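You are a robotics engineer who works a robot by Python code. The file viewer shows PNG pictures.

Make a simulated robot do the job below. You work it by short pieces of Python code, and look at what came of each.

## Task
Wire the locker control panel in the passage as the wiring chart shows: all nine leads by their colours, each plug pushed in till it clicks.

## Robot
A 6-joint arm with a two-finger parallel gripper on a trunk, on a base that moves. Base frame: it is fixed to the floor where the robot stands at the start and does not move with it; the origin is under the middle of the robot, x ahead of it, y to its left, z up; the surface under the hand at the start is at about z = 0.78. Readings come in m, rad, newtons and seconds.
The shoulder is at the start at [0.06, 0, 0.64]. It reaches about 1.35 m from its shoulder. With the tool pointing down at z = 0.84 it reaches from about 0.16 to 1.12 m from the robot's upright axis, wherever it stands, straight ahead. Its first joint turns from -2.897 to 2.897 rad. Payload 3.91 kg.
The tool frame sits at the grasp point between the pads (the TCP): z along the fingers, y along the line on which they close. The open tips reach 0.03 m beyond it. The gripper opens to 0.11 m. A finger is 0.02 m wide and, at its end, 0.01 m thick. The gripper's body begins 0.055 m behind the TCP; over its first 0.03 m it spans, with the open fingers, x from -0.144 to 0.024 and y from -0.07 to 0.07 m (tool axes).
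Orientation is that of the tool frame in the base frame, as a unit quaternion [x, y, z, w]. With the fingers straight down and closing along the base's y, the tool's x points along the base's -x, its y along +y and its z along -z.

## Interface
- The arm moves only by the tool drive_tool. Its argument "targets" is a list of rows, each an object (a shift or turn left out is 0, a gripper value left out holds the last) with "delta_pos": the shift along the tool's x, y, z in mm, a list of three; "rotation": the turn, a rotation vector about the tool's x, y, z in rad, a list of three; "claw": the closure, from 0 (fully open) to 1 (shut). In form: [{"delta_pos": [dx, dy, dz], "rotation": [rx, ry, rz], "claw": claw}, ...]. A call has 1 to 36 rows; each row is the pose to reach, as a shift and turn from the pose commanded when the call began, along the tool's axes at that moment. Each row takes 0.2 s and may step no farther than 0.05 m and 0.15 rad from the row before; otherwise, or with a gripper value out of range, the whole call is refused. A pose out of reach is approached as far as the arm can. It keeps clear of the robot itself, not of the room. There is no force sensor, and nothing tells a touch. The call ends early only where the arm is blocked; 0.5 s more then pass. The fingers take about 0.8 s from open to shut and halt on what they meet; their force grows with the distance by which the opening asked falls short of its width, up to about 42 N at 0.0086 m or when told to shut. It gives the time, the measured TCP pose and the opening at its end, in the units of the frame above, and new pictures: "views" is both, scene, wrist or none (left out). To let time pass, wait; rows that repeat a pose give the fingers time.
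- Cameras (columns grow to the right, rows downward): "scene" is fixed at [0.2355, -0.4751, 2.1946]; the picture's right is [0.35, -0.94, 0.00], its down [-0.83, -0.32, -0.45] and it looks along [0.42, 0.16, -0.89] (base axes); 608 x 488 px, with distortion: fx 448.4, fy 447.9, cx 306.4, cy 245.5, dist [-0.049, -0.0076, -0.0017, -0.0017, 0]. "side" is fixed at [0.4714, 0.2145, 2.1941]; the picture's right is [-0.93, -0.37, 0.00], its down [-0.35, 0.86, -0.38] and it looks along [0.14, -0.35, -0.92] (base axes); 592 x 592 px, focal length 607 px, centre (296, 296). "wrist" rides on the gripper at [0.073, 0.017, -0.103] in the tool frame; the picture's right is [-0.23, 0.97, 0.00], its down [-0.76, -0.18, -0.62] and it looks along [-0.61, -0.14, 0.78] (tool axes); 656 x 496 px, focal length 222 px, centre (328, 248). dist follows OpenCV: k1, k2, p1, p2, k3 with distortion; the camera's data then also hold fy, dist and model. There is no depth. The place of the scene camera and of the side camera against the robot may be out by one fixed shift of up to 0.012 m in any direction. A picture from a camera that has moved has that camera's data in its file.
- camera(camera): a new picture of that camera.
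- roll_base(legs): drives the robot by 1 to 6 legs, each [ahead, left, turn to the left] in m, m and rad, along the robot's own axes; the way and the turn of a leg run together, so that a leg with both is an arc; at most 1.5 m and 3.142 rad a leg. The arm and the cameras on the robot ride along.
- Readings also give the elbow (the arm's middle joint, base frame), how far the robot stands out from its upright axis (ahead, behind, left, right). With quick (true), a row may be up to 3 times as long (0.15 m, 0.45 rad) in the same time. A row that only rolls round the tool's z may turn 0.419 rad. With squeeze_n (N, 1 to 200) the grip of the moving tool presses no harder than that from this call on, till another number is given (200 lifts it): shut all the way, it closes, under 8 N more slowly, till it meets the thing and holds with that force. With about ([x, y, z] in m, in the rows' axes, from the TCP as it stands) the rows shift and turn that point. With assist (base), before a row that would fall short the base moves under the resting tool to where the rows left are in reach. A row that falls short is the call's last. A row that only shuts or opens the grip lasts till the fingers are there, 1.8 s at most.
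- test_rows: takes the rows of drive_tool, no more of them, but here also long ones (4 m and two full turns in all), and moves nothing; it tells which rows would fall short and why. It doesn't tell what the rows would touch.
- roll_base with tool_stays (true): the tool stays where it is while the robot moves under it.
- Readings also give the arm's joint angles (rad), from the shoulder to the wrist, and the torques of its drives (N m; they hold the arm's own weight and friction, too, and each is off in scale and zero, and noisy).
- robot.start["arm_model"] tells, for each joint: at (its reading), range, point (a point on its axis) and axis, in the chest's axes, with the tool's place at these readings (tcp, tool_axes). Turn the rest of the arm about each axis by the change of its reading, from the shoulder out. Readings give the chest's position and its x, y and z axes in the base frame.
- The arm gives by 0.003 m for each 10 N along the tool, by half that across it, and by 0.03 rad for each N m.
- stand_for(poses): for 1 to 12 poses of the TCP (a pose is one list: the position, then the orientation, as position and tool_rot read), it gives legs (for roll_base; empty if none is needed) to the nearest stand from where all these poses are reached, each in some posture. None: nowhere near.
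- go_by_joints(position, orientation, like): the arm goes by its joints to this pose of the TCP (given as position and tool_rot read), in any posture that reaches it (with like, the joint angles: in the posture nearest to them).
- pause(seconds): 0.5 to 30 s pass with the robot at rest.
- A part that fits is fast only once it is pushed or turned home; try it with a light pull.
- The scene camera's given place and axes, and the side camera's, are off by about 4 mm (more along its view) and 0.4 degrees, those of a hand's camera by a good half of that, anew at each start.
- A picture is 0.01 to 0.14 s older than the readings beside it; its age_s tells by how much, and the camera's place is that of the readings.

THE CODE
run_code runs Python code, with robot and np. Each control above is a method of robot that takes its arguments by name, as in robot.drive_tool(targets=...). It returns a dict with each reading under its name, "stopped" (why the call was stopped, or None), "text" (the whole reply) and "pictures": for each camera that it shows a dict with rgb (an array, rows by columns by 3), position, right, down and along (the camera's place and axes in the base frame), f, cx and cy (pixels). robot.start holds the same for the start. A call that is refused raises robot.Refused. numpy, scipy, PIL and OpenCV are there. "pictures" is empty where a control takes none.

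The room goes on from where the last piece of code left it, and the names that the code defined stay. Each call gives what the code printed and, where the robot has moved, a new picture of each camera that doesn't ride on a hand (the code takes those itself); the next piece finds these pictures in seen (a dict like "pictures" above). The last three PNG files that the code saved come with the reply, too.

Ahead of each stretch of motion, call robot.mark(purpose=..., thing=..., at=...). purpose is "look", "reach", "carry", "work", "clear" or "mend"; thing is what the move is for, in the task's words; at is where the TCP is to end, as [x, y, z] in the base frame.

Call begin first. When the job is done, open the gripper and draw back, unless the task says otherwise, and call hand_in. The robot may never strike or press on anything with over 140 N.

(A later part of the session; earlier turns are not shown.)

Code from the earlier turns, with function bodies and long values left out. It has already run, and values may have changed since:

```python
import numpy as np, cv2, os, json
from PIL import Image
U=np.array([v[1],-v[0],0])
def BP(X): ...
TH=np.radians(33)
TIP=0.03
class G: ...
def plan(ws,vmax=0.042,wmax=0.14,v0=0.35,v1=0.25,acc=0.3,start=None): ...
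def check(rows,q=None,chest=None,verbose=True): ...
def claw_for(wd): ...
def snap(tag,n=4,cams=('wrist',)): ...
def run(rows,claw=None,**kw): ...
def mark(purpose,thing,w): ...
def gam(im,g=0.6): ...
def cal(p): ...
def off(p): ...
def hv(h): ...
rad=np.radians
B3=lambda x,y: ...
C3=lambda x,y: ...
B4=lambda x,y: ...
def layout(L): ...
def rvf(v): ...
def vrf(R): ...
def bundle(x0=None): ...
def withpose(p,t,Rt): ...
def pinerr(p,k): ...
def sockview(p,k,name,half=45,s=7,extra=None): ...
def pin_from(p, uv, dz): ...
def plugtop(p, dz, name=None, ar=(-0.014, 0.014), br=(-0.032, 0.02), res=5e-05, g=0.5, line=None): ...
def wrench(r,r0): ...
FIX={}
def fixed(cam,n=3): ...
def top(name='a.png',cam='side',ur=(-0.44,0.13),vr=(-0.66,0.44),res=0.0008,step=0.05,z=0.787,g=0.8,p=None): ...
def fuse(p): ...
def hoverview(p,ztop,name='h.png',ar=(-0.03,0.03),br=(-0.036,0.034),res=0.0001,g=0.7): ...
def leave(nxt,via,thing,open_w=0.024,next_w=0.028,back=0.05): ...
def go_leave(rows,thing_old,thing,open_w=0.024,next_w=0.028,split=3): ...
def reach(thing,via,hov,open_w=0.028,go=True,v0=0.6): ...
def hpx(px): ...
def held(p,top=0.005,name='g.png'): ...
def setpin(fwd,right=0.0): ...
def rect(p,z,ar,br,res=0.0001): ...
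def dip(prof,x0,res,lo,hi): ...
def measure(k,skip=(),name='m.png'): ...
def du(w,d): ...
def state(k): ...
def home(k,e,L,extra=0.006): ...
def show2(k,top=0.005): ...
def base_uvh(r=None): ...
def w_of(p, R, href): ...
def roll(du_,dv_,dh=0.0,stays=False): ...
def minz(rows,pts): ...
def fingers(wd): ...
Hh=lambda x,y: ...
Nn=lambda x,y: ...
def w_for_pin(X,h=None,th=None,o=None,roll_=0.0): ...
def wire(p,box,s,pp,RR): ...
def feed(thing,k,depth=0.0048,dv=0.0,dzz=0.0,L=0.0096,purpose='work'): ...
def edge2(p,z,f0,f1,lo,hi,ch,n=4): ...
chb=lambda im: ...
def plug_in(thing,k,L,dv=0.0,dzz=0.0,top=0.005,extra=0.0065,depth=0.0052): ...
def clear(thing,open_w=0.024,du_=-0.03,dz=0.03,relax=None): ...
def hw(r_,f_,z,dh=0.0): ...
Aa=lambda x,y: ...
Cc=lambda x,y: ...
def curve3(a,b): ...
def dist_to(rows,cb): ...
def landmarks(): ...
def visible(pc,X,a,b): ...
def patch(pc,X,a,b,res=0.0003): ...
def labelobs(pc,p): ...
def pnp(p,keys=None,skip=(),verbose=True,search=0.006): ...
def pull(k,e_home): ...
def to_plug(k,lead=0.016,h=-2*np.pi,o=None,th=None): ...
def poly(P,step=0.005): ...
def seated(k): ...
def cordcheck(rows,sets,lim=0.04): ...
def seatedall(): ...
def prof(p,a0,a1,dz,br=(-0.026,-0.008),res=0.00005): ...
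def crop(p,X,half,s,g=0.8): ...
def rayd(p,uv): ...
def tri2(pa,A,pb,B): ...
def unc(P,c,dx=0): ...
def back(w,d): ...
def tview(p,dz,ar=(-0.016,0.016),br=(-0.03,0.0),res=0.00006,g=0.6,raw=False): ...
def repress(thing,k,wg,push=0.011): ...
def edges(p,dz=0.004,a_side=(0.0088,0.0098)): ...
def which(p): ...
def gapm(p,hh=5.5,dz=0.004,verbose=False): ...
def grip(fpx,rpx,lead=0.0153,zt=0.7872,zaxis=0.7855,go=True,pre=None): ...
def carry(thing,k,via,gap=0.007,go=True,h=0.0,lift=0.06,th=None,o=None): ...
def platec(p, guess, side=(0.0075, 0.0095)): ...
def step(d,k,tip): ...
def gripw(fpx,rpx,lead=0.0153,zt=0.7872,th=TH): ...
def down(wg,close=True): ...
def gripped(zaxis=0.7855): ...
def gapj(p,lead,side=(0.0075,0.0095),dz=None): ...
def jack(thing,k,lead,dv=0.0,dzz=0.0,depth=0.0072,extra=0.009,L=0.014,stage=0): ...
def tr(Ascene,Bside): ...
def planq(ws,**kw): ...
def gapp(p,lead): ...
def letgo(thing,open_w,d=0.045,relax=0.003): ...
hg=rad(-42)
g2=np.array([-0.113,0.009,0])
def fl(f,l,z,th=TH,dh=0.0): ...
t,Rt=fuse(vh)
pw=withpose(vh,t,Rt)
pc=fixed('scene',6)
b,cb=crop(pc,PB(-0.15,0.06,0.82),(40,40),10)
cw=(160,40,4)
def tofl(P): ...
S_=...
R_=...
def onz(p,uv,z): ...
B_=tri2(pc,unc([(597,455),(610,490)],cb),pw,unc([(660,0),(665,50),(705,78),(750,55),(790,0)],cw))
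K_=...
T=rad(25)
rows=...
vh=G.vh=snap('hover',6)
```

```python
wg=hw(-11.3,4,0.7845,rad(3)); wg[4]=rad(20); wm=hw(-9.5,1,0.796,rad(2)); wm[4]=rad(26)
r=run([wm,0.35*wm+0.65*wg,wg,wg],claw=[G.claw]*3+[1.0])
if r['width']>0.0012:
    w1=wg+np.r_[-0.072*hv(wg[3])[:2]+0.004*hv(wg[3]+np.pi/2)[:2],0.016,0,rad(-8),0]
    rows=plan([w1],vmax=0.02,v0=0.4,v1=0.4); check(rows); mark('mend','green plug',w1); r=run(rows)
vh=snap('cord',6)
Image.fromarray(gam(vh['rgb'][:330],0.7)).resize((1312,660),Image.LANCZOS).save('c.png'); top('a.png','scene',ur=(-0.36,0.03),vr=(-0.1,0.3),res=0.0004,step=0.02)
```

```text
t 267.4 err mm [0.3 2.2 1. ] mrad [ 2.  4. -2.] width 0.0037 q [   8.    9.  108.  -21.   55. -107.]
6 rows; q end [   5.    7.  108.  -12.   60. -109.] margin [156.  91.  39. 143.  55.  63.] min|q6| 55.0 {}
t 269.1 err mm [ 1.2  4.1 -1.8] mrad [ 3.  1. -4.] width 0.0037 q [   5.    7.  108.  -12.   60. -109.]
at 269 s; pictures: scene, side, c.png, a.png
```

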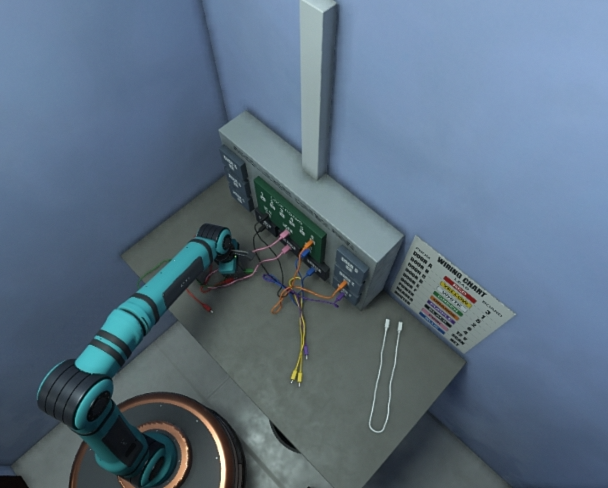

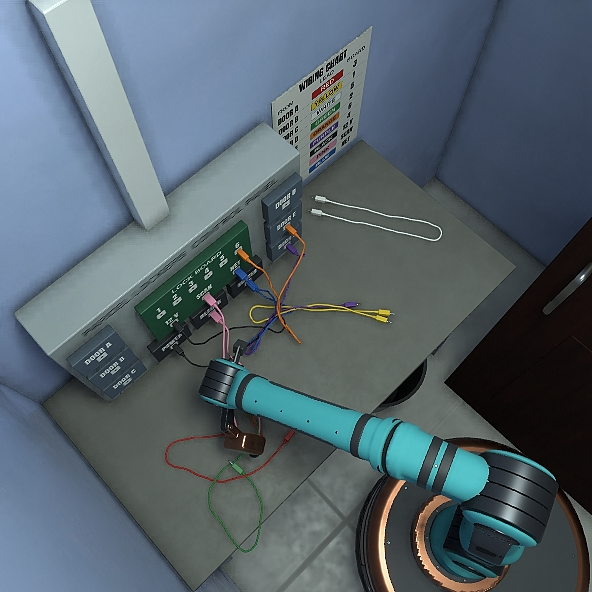

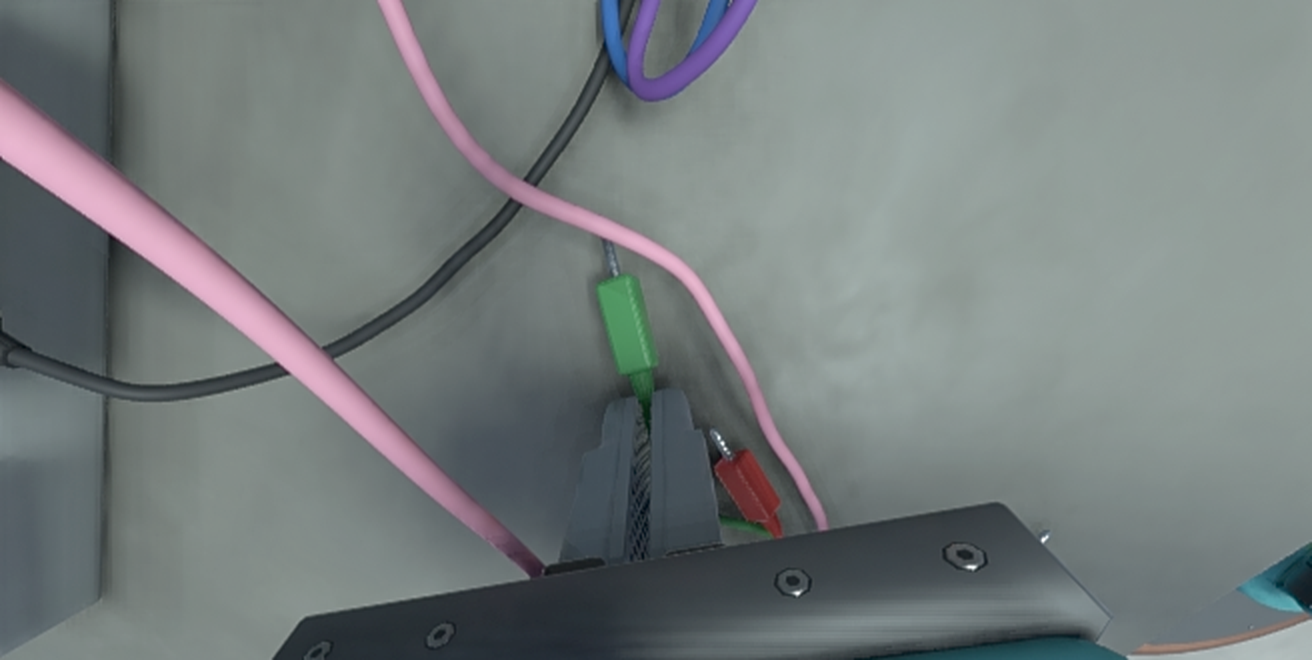

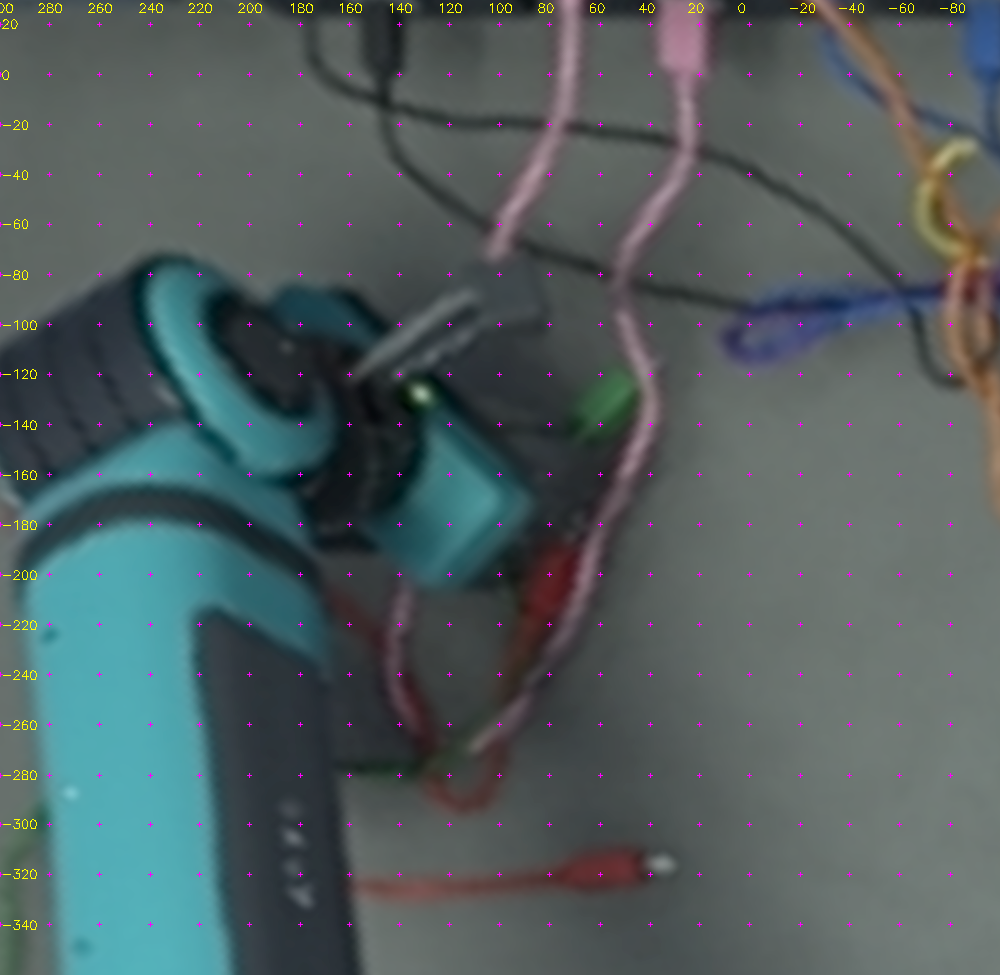

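```python
print(G.w,np.degrees(G.w[3:]))
w0=G.w+np.r_[-0.016*hv(G.w[3])[:2],0.012,0,rad(-2),0]
wE=np.array([-0.243,-0.045,0.7855,rad(-80),rad(20),0])
via=[w0,w0+[0,0,0.055,0,0,0],[-0.17,-0.005,0.885,rad(-58),rad(12),0],[-0.215,-0.05,0.865,rad(-76),rad(17),0],wE+[0,0,0.03,0,0,0],wE]
rows=plan(via,vmax=0.028,v0=0.35,v1=0.25); check(rows); print((rows[:,:3]*1000).round())
mark('mend','green plug',wE); r=run(rows)
vh=snap('cord',6)
Image.fromarray(gam(vh['rgb'][:330],0.7)).resize((1312,660),Image.LANCZOS).save('c.png'); top('a.png','scene',ur=(-0.42,0.03),vr=(-0.2,0.35),res=0.0005,step=0.02); top('b.png','side',ur=(-0.42,0.03),vr=(-0.2,0.35),res=0.0005,step=0.02)
```

```text
[-0.1553  0.0663  0.8005 -0.7854  0.2094  0.    ] [-45.  12.   0.]
13 rows; q end [  9.   0. 119. -22.  65. -74.] margin [153.  83.  28. 142.  45.  61.] min|q6| 61.0 {}
[[-160.   71.  807.]
 [-165.   76.  823.]
 [-167.   77.  848.]
 [-167.   59.  868.]
 [-168.   33.  877.]
 [-173.    6.  880.]
 [-185.  -19.  878.]
 [-203.  -37.  869.]
 [-221.  -47.  852.]
 [-235.  -46.  829.]
 [-241.  -45.  807.]
 [-243.  -45.  792.]
 [-243.  -45.  786.]]
t 272.0 err mm [2.2 3.3 0.1] mrad [-4.  3. -4.] width 0.0037 q [  9.   1. 118. -22.  65. -74.]
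at 272 s; pictures: scene, side, c.png, a.png, b.png
```

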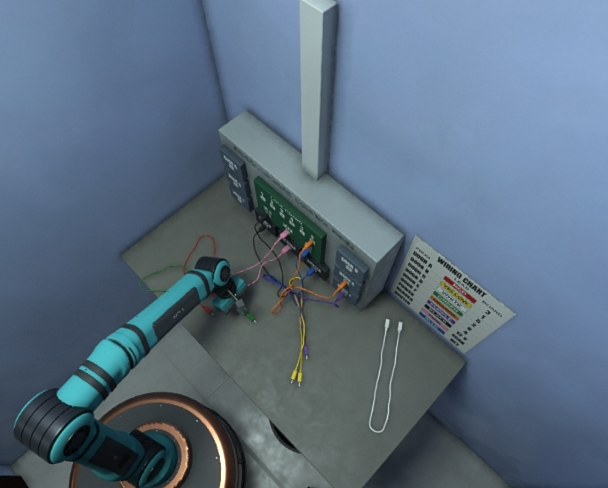

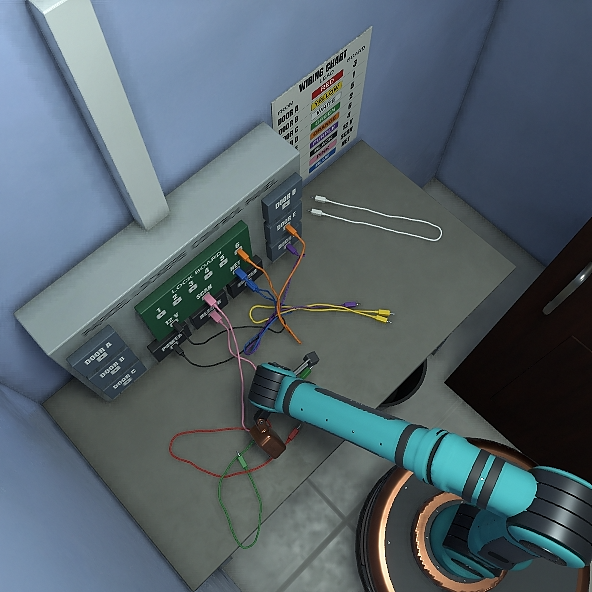

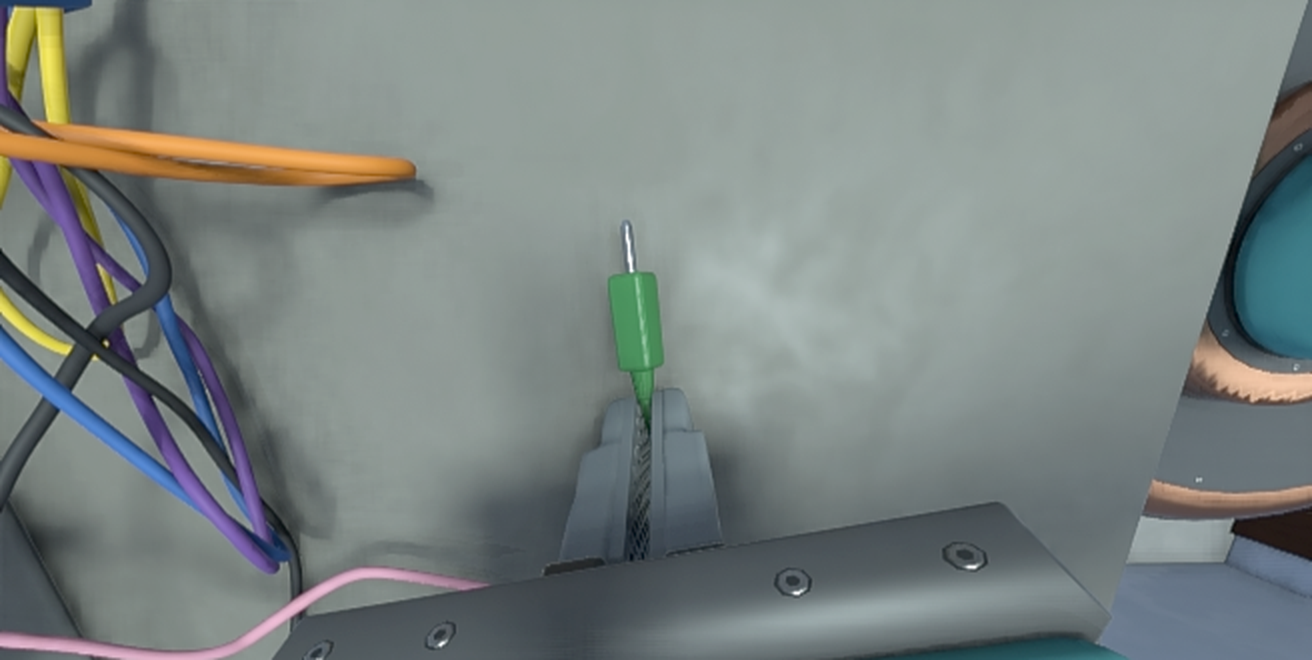

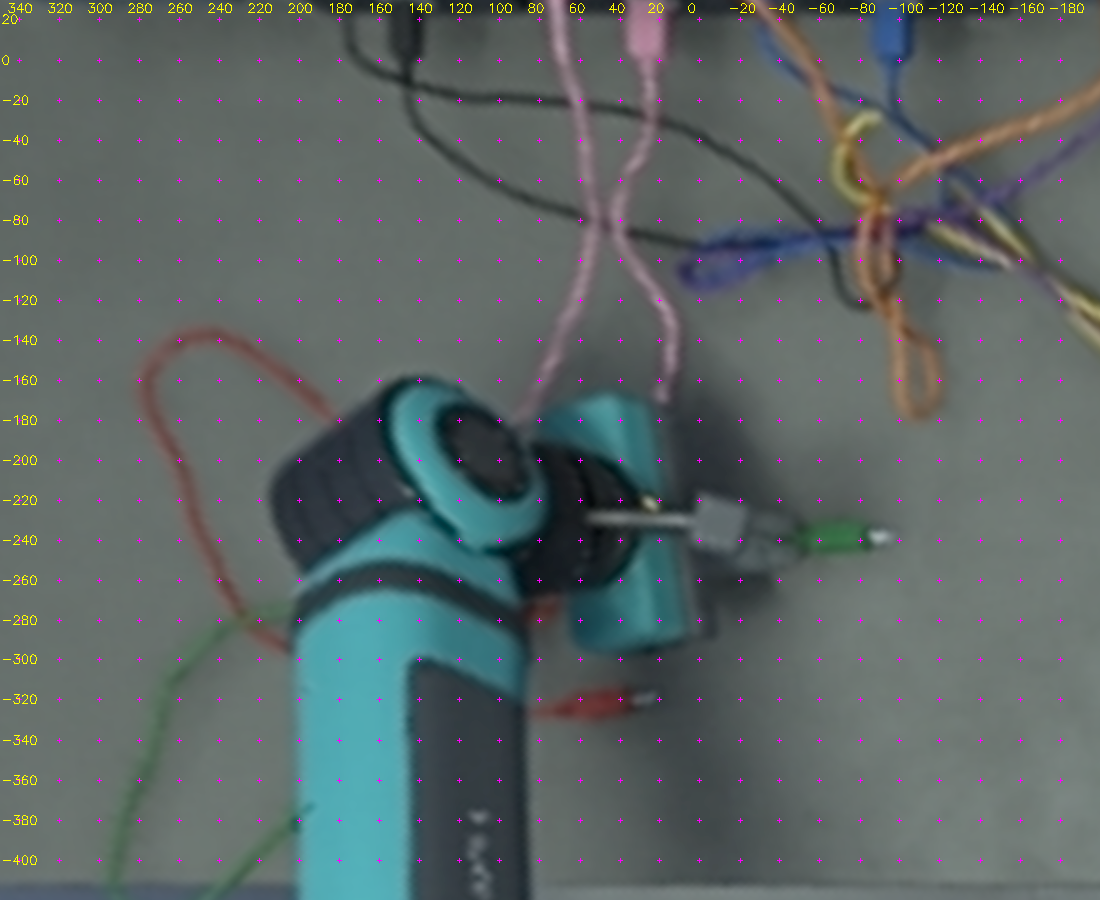

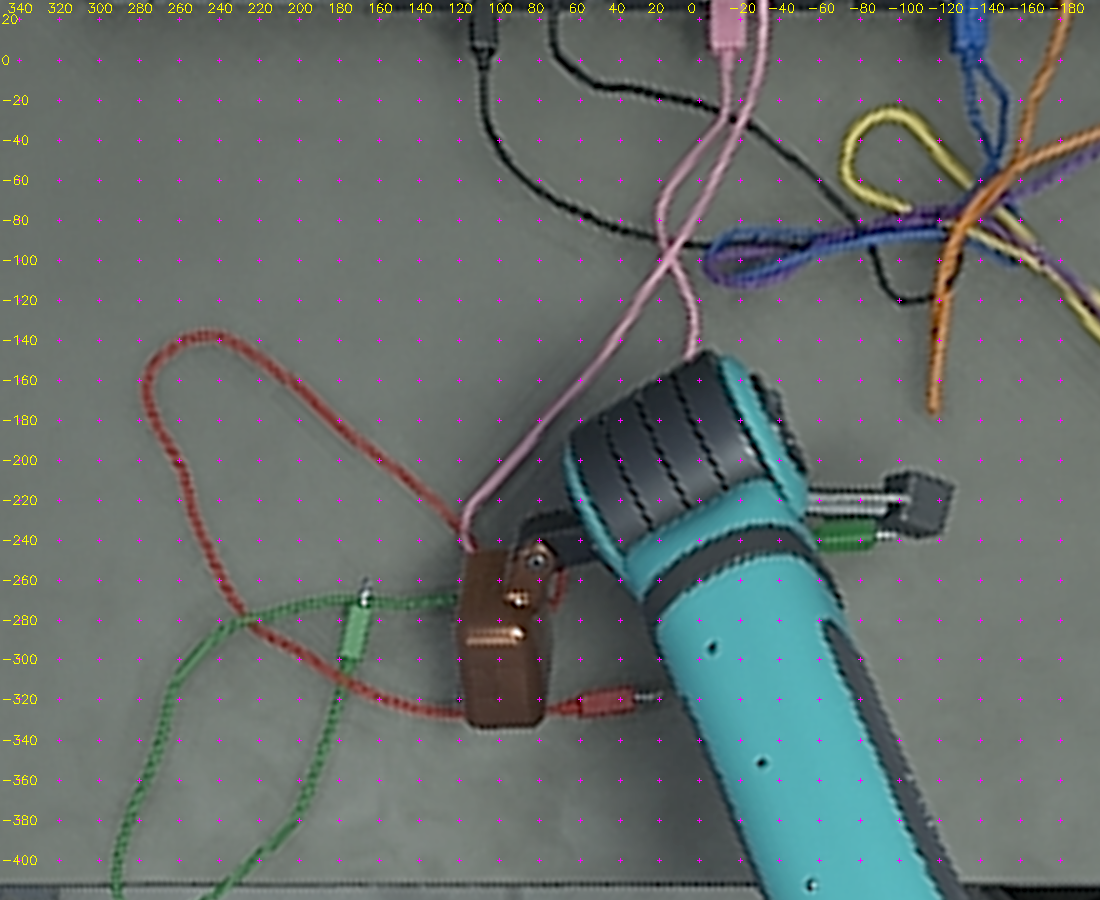

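```python
hov=np.r_[np.array([-0.238,-0.072,0.806])-G.oc,rad(-87),TH,0]
w1=G.w+[0,0,0.012,0,rad(3),0]
rows=plan([w1,hov],v0=0.6,v1=0.4); check(rows)
g=hov.copy(); g[2]=0.787; mark('reach','green plug',g)
r=run(np.vstack([[G.w],rows]),claw=claw_for(0.028))
vh=G.vh=snap('hover',6); im=hoverview(vh,0.791,name='h.png'); top('a.png','scene',ur=(-0.42,0.03),vr=(-0.2,0.35),res=0.0005,step=0.02)
```

```text
4 rows; q end [  8.   2. 117. -33.  73. -62.] margin [156.  85.  29. 131.  42. 101.] min|q6| 67.0 {('copper', 'table'): 38}
t 274.0 err mm [1.2 2.5 1.8] mrad [ 2.  4. -4.] width 0.0281 q [  7.   2. 117. -33.  74. -62.]
at 274 s; pictures: scene, side, h.png, a.png
```

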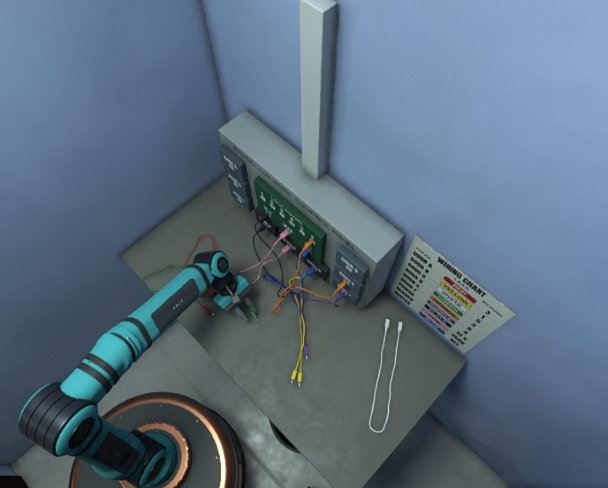

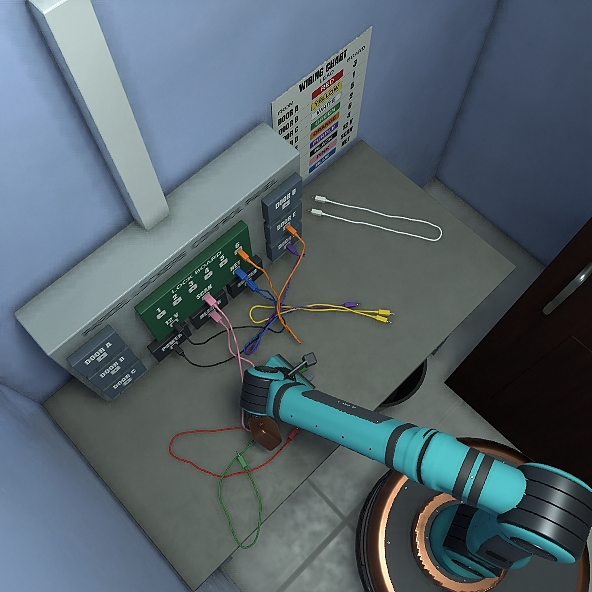

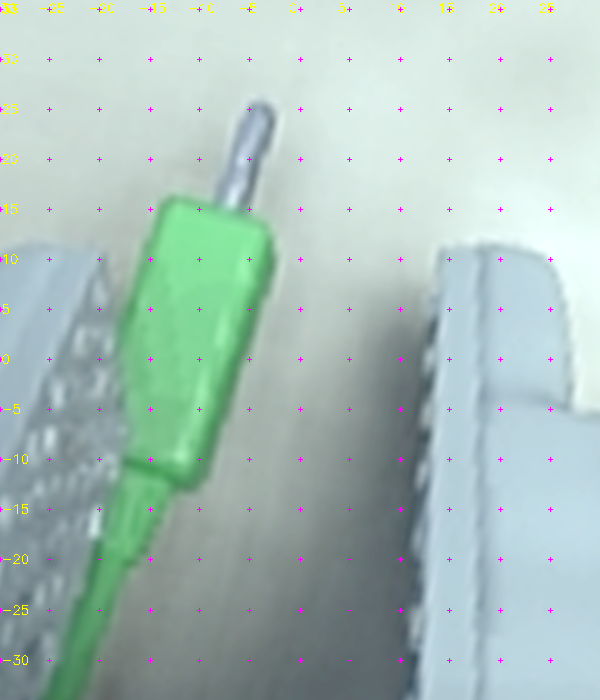

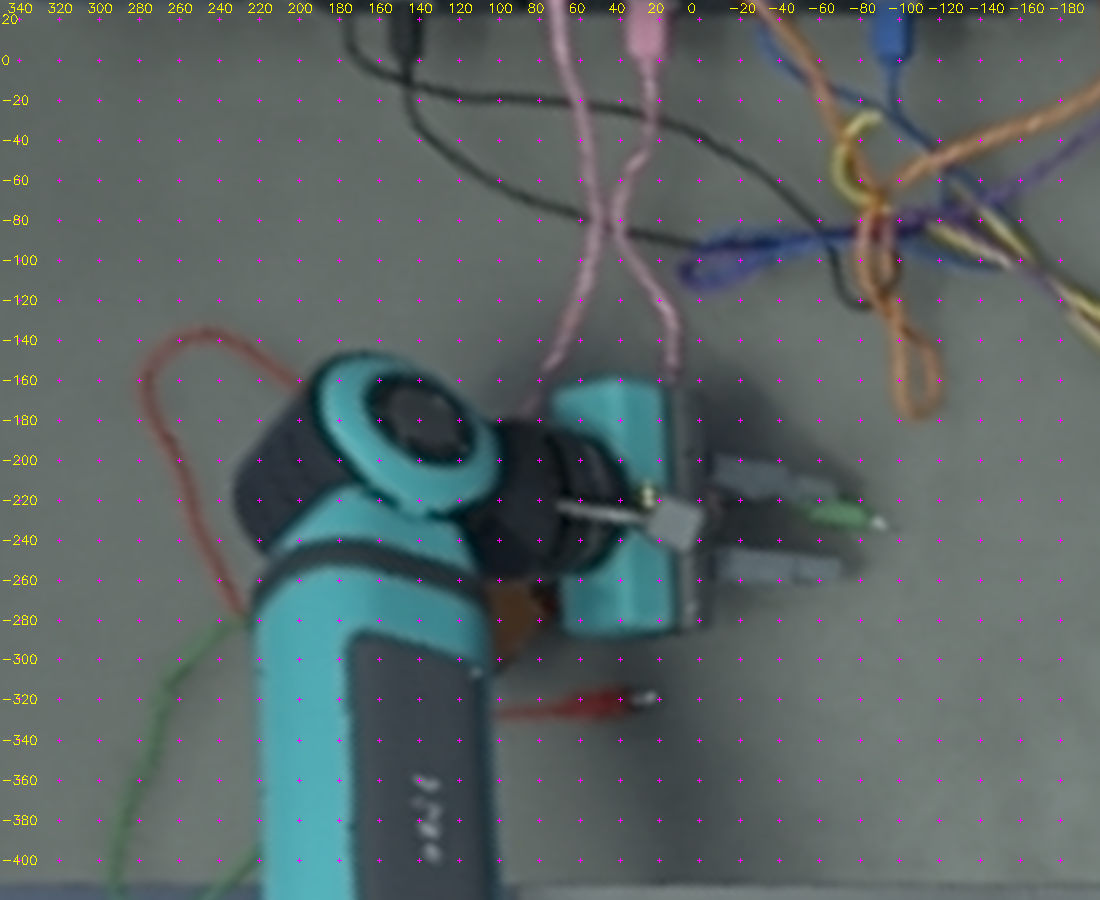

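```python
wg=gripw((213,212),(155,468),lead=0.0158,zt=0.7903,th=rad(18))
r=down(wg)
G.vg=p=snap('grip',12); t,Rt=fuse(p)
def pinview(p,dz,name='g.png'):
    Image.fromarray(np.hstack([plugtop(p,dz+0.0055,ar=(-0.012,0.012),br=(-0.033,0.016),res=0.00006,g=0.8),plugtop(p,dz,ar=(-0.012,0.012),br=(-0.033,0.016),res=0.00006,g=0.8)])).save(name)
pinview(p,-0.001); print(off(p)*1000,(p['r']['position'][2]-G.p[2])*1000)
```

```text
plug [-0.2292 -0.0862  0.791 ] heading -99.8 len 26.2
7 rows; q end [ 14.   3. 115. -18.  70. -62.] margin [150.  86.  30. 132.  42. 110.] min|q6| 70.0 {}
t 276.3 err mm [ 1.   3.3 -1. ] mrad [ 2. -1. -1.] width 0.0108 q [ 14.   3. 115. -18.  70. -61.]
[1.598  1.6206 1.8556] -1.0316954888546226
at 276 s; pictures: scene, side, g.png
```

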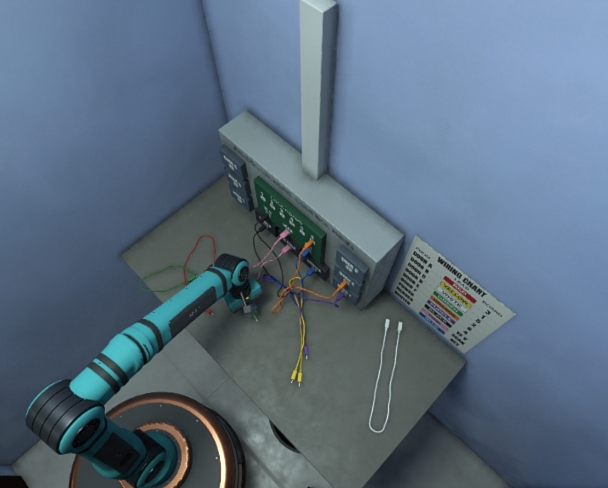

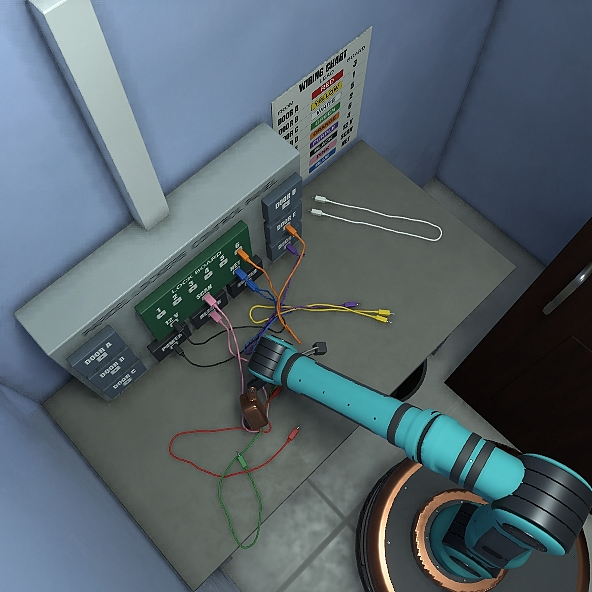

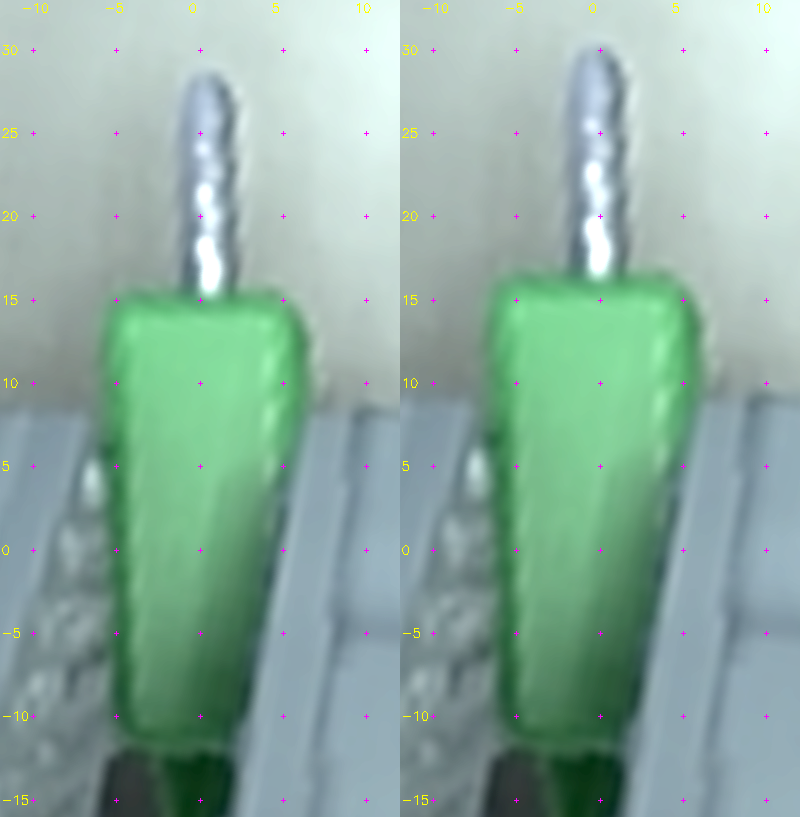

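```python
top('a.png','scene',ur=(-0.36,-0.10),vr=(-0.1,0.2),res=0.0003,step=0.02); top('b.png','side',ur=(-0.36,-0.10),vr=(-0.1,0.2),res=0.0003,step=0.02)
```

```text
at 276 s; pictures: a.png, b.png
```

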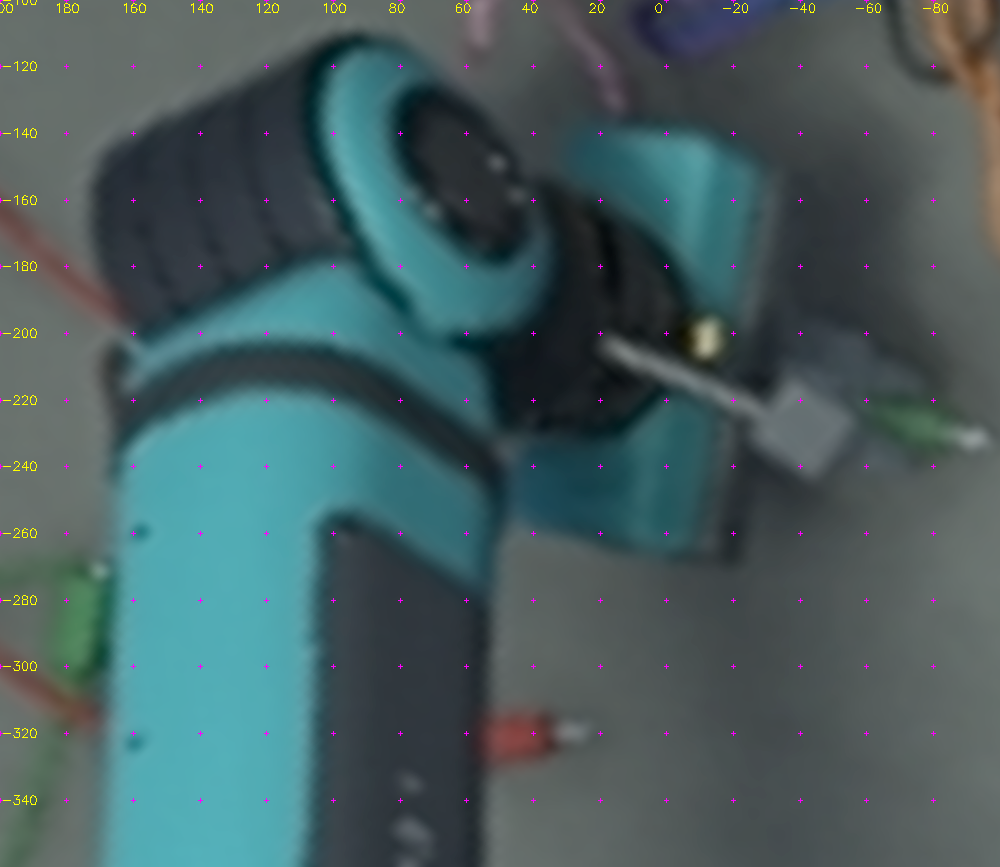

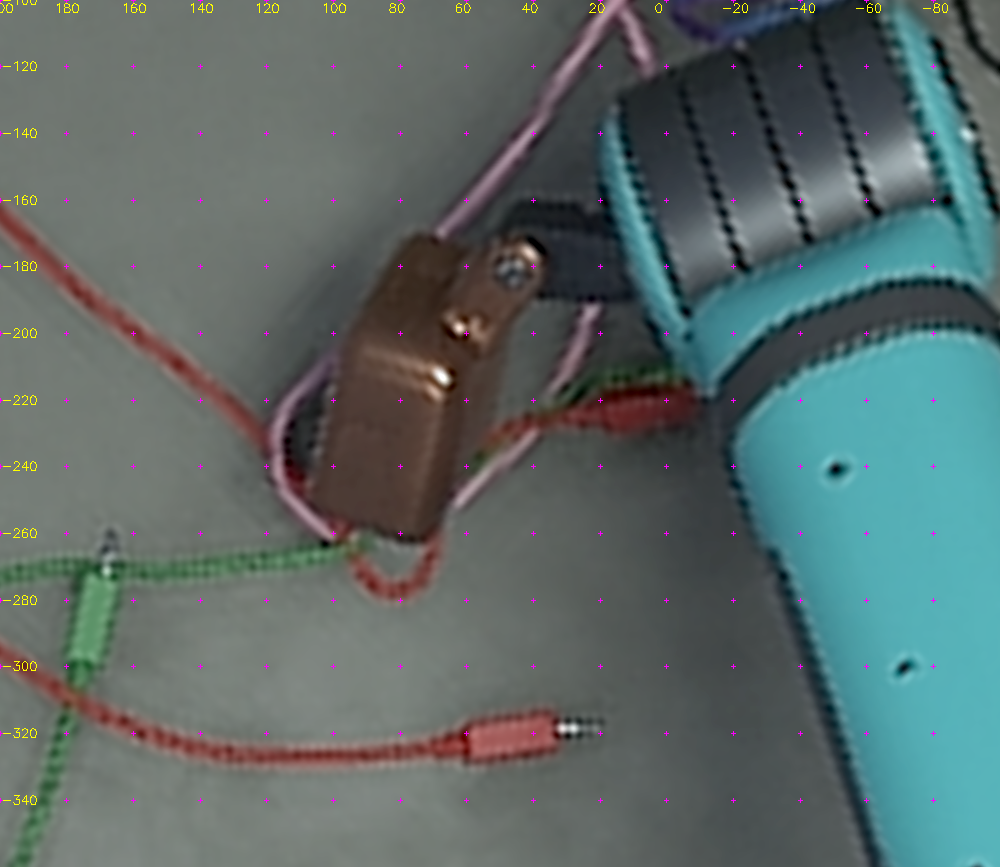

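```python
G.dz=-0.0003; setpin(30.0,-0.3)
w1=np.array([-0.335,-0.062,0.812,rad(-112),rad(20),0])
rows=plan([[-0.275,-0.082,0.796,rad(-105),rad(19),0],w1],vmax=0.028,v0=0.4,v1=0.5); check(rows)
ws_=w_for_pin(G.S['2']-0.007*U); mark('carry','green plug',ws_); r=run(rows)
top('a.png','scene',ur=(-0.40,-0.10),vr=(-0.12,0.2),res=0.0003,step=0.02); top('b.png','side',ur=(-0.40,-0.10),vr=(-0.12,0.2),res=0.0003,step=0.02)
```

```text
6 rows; q end [ 10.  -5. 122. -16.  77. -48.] margin [150.  79.  25. 146.  38. 111.] min|q6| 70.0 {}
t 278.0 err mm [2.4 3.  2.3] mrad [-1.  5. -4.] width 0.0108 q [ 10.  -5. 121. -16.  77. -47.]
at 278 s; pictures: scene, side, a.png, b.png
```

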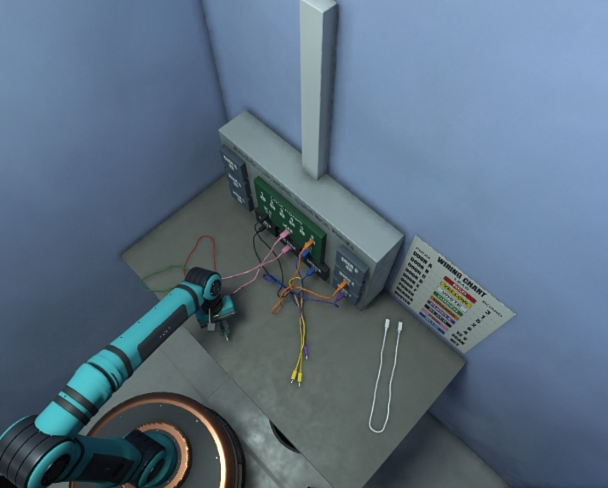

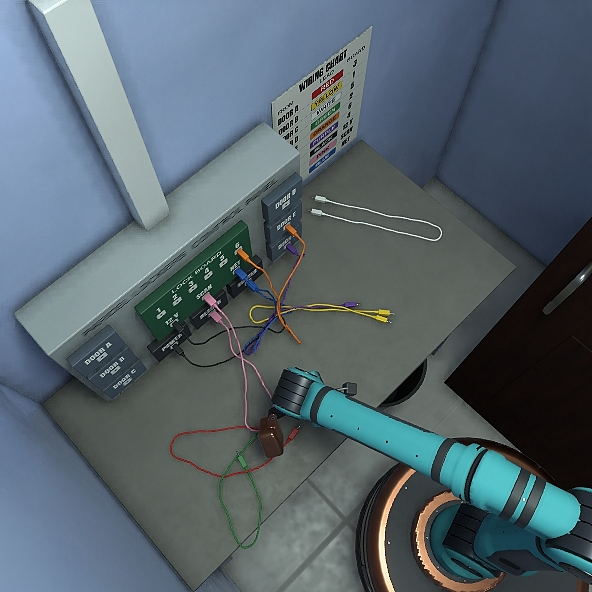

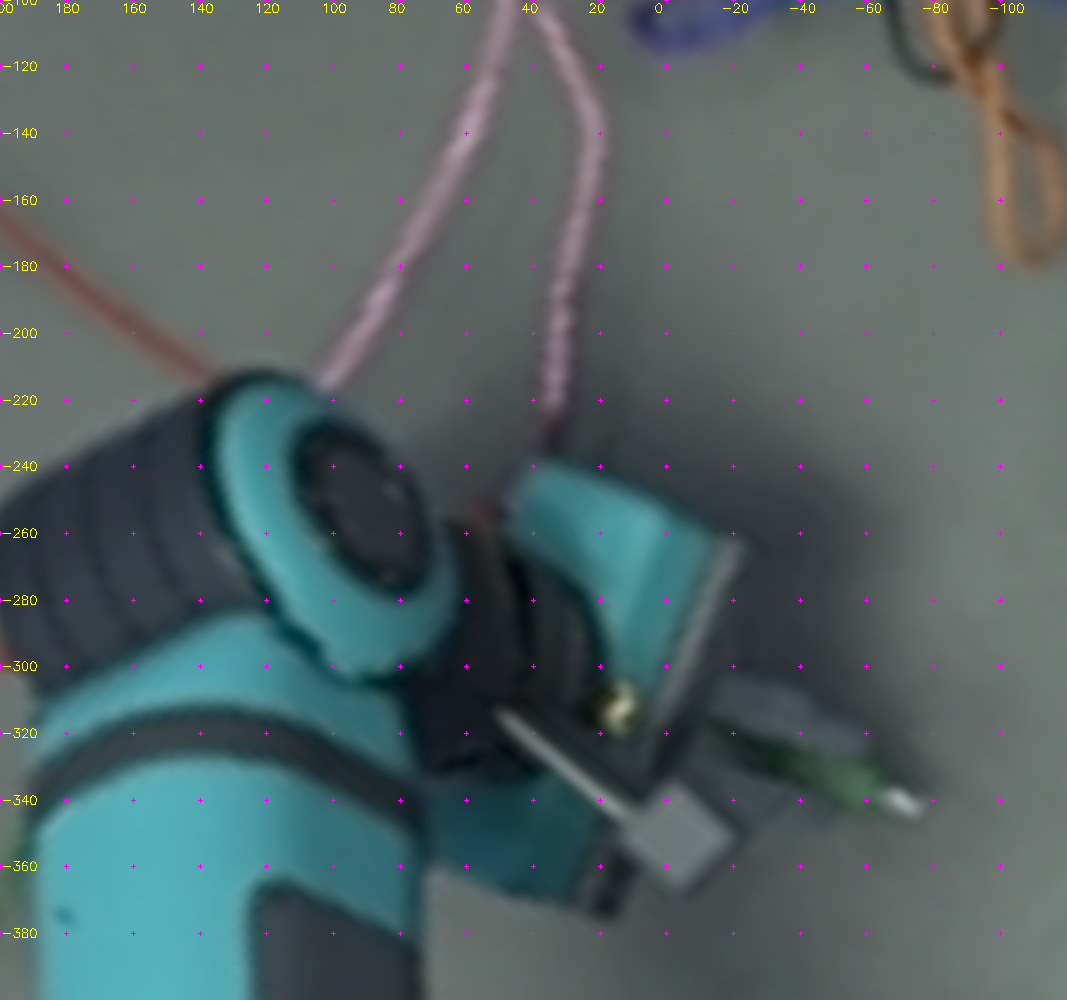

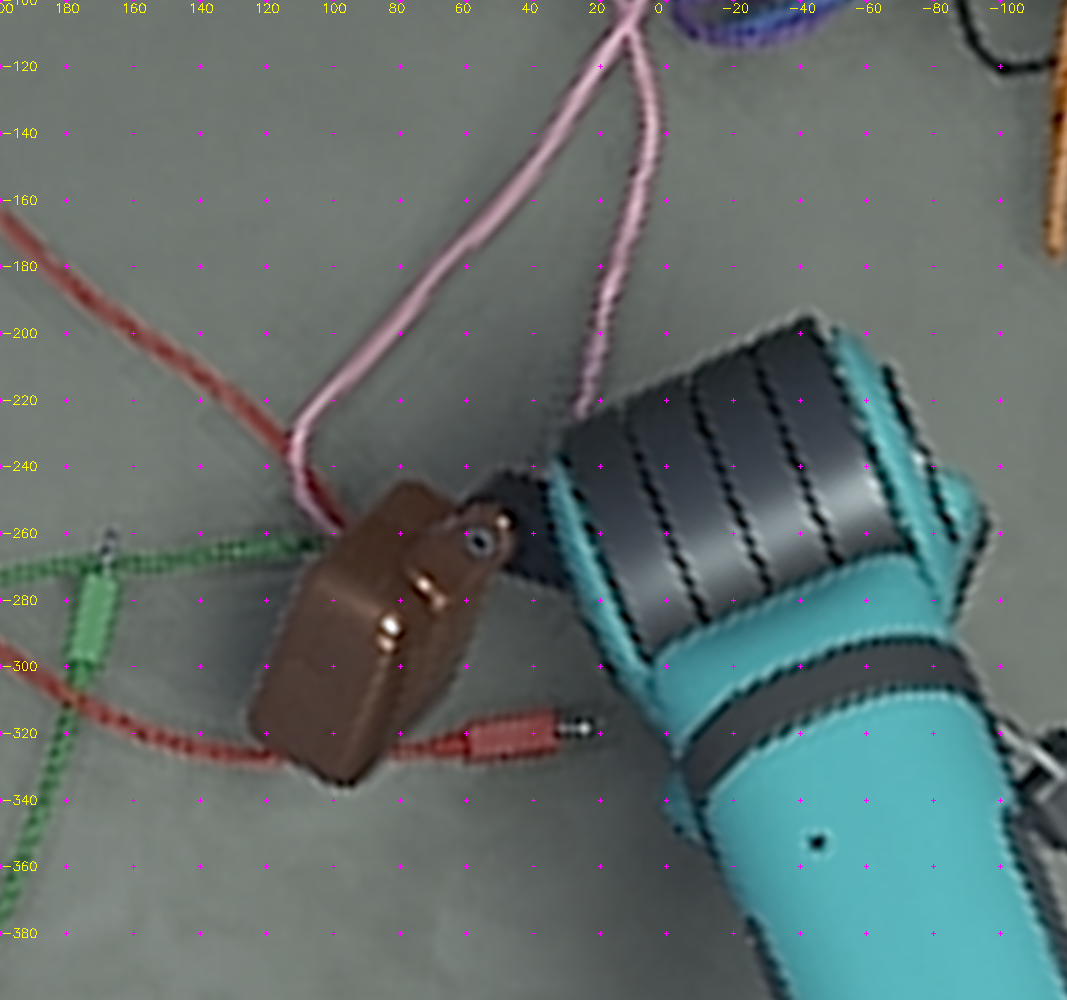

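```python
w1=np.array([-0.315,-0.03,0.965,rad(-28),rad(24),0])
rows=plan([[-0.345,-0.06,0.88,rad(-92),rad(21),0],w1],vmax=0.035,v0=0.4,v1=0.5); check(rows); r=run(rows)
top('a.png','scene',ur=(-0.44,-0.05),vr=(-0.15,0.33),res=0.0004,step=0.02); top('b.png','side',ur=(-0.44,-0.05),vr=(-0.15,0.33),res=0.0004,step=0.02)
p=snap('cord',4); Image.fromarray(gam(p['rgb'][:330],0.7)).resize((1312,660),Image.LANCZOS).save('c.png')
```

```text
13 rows; q end [   6.  -18.  117.  -19.   65. -128.] margin [154.  66.  26. 141.  37.  44.] min|q6| 65.0 {}
t 281.6 err mm [-0.8  2.8  0.9] mrad [-6. -1. -8.] width 0.0108 q [   6.  -18.  117.  -19.   66. -127.]
at 282 s; pictures: scene, side, a.png, b.png, c.png
```

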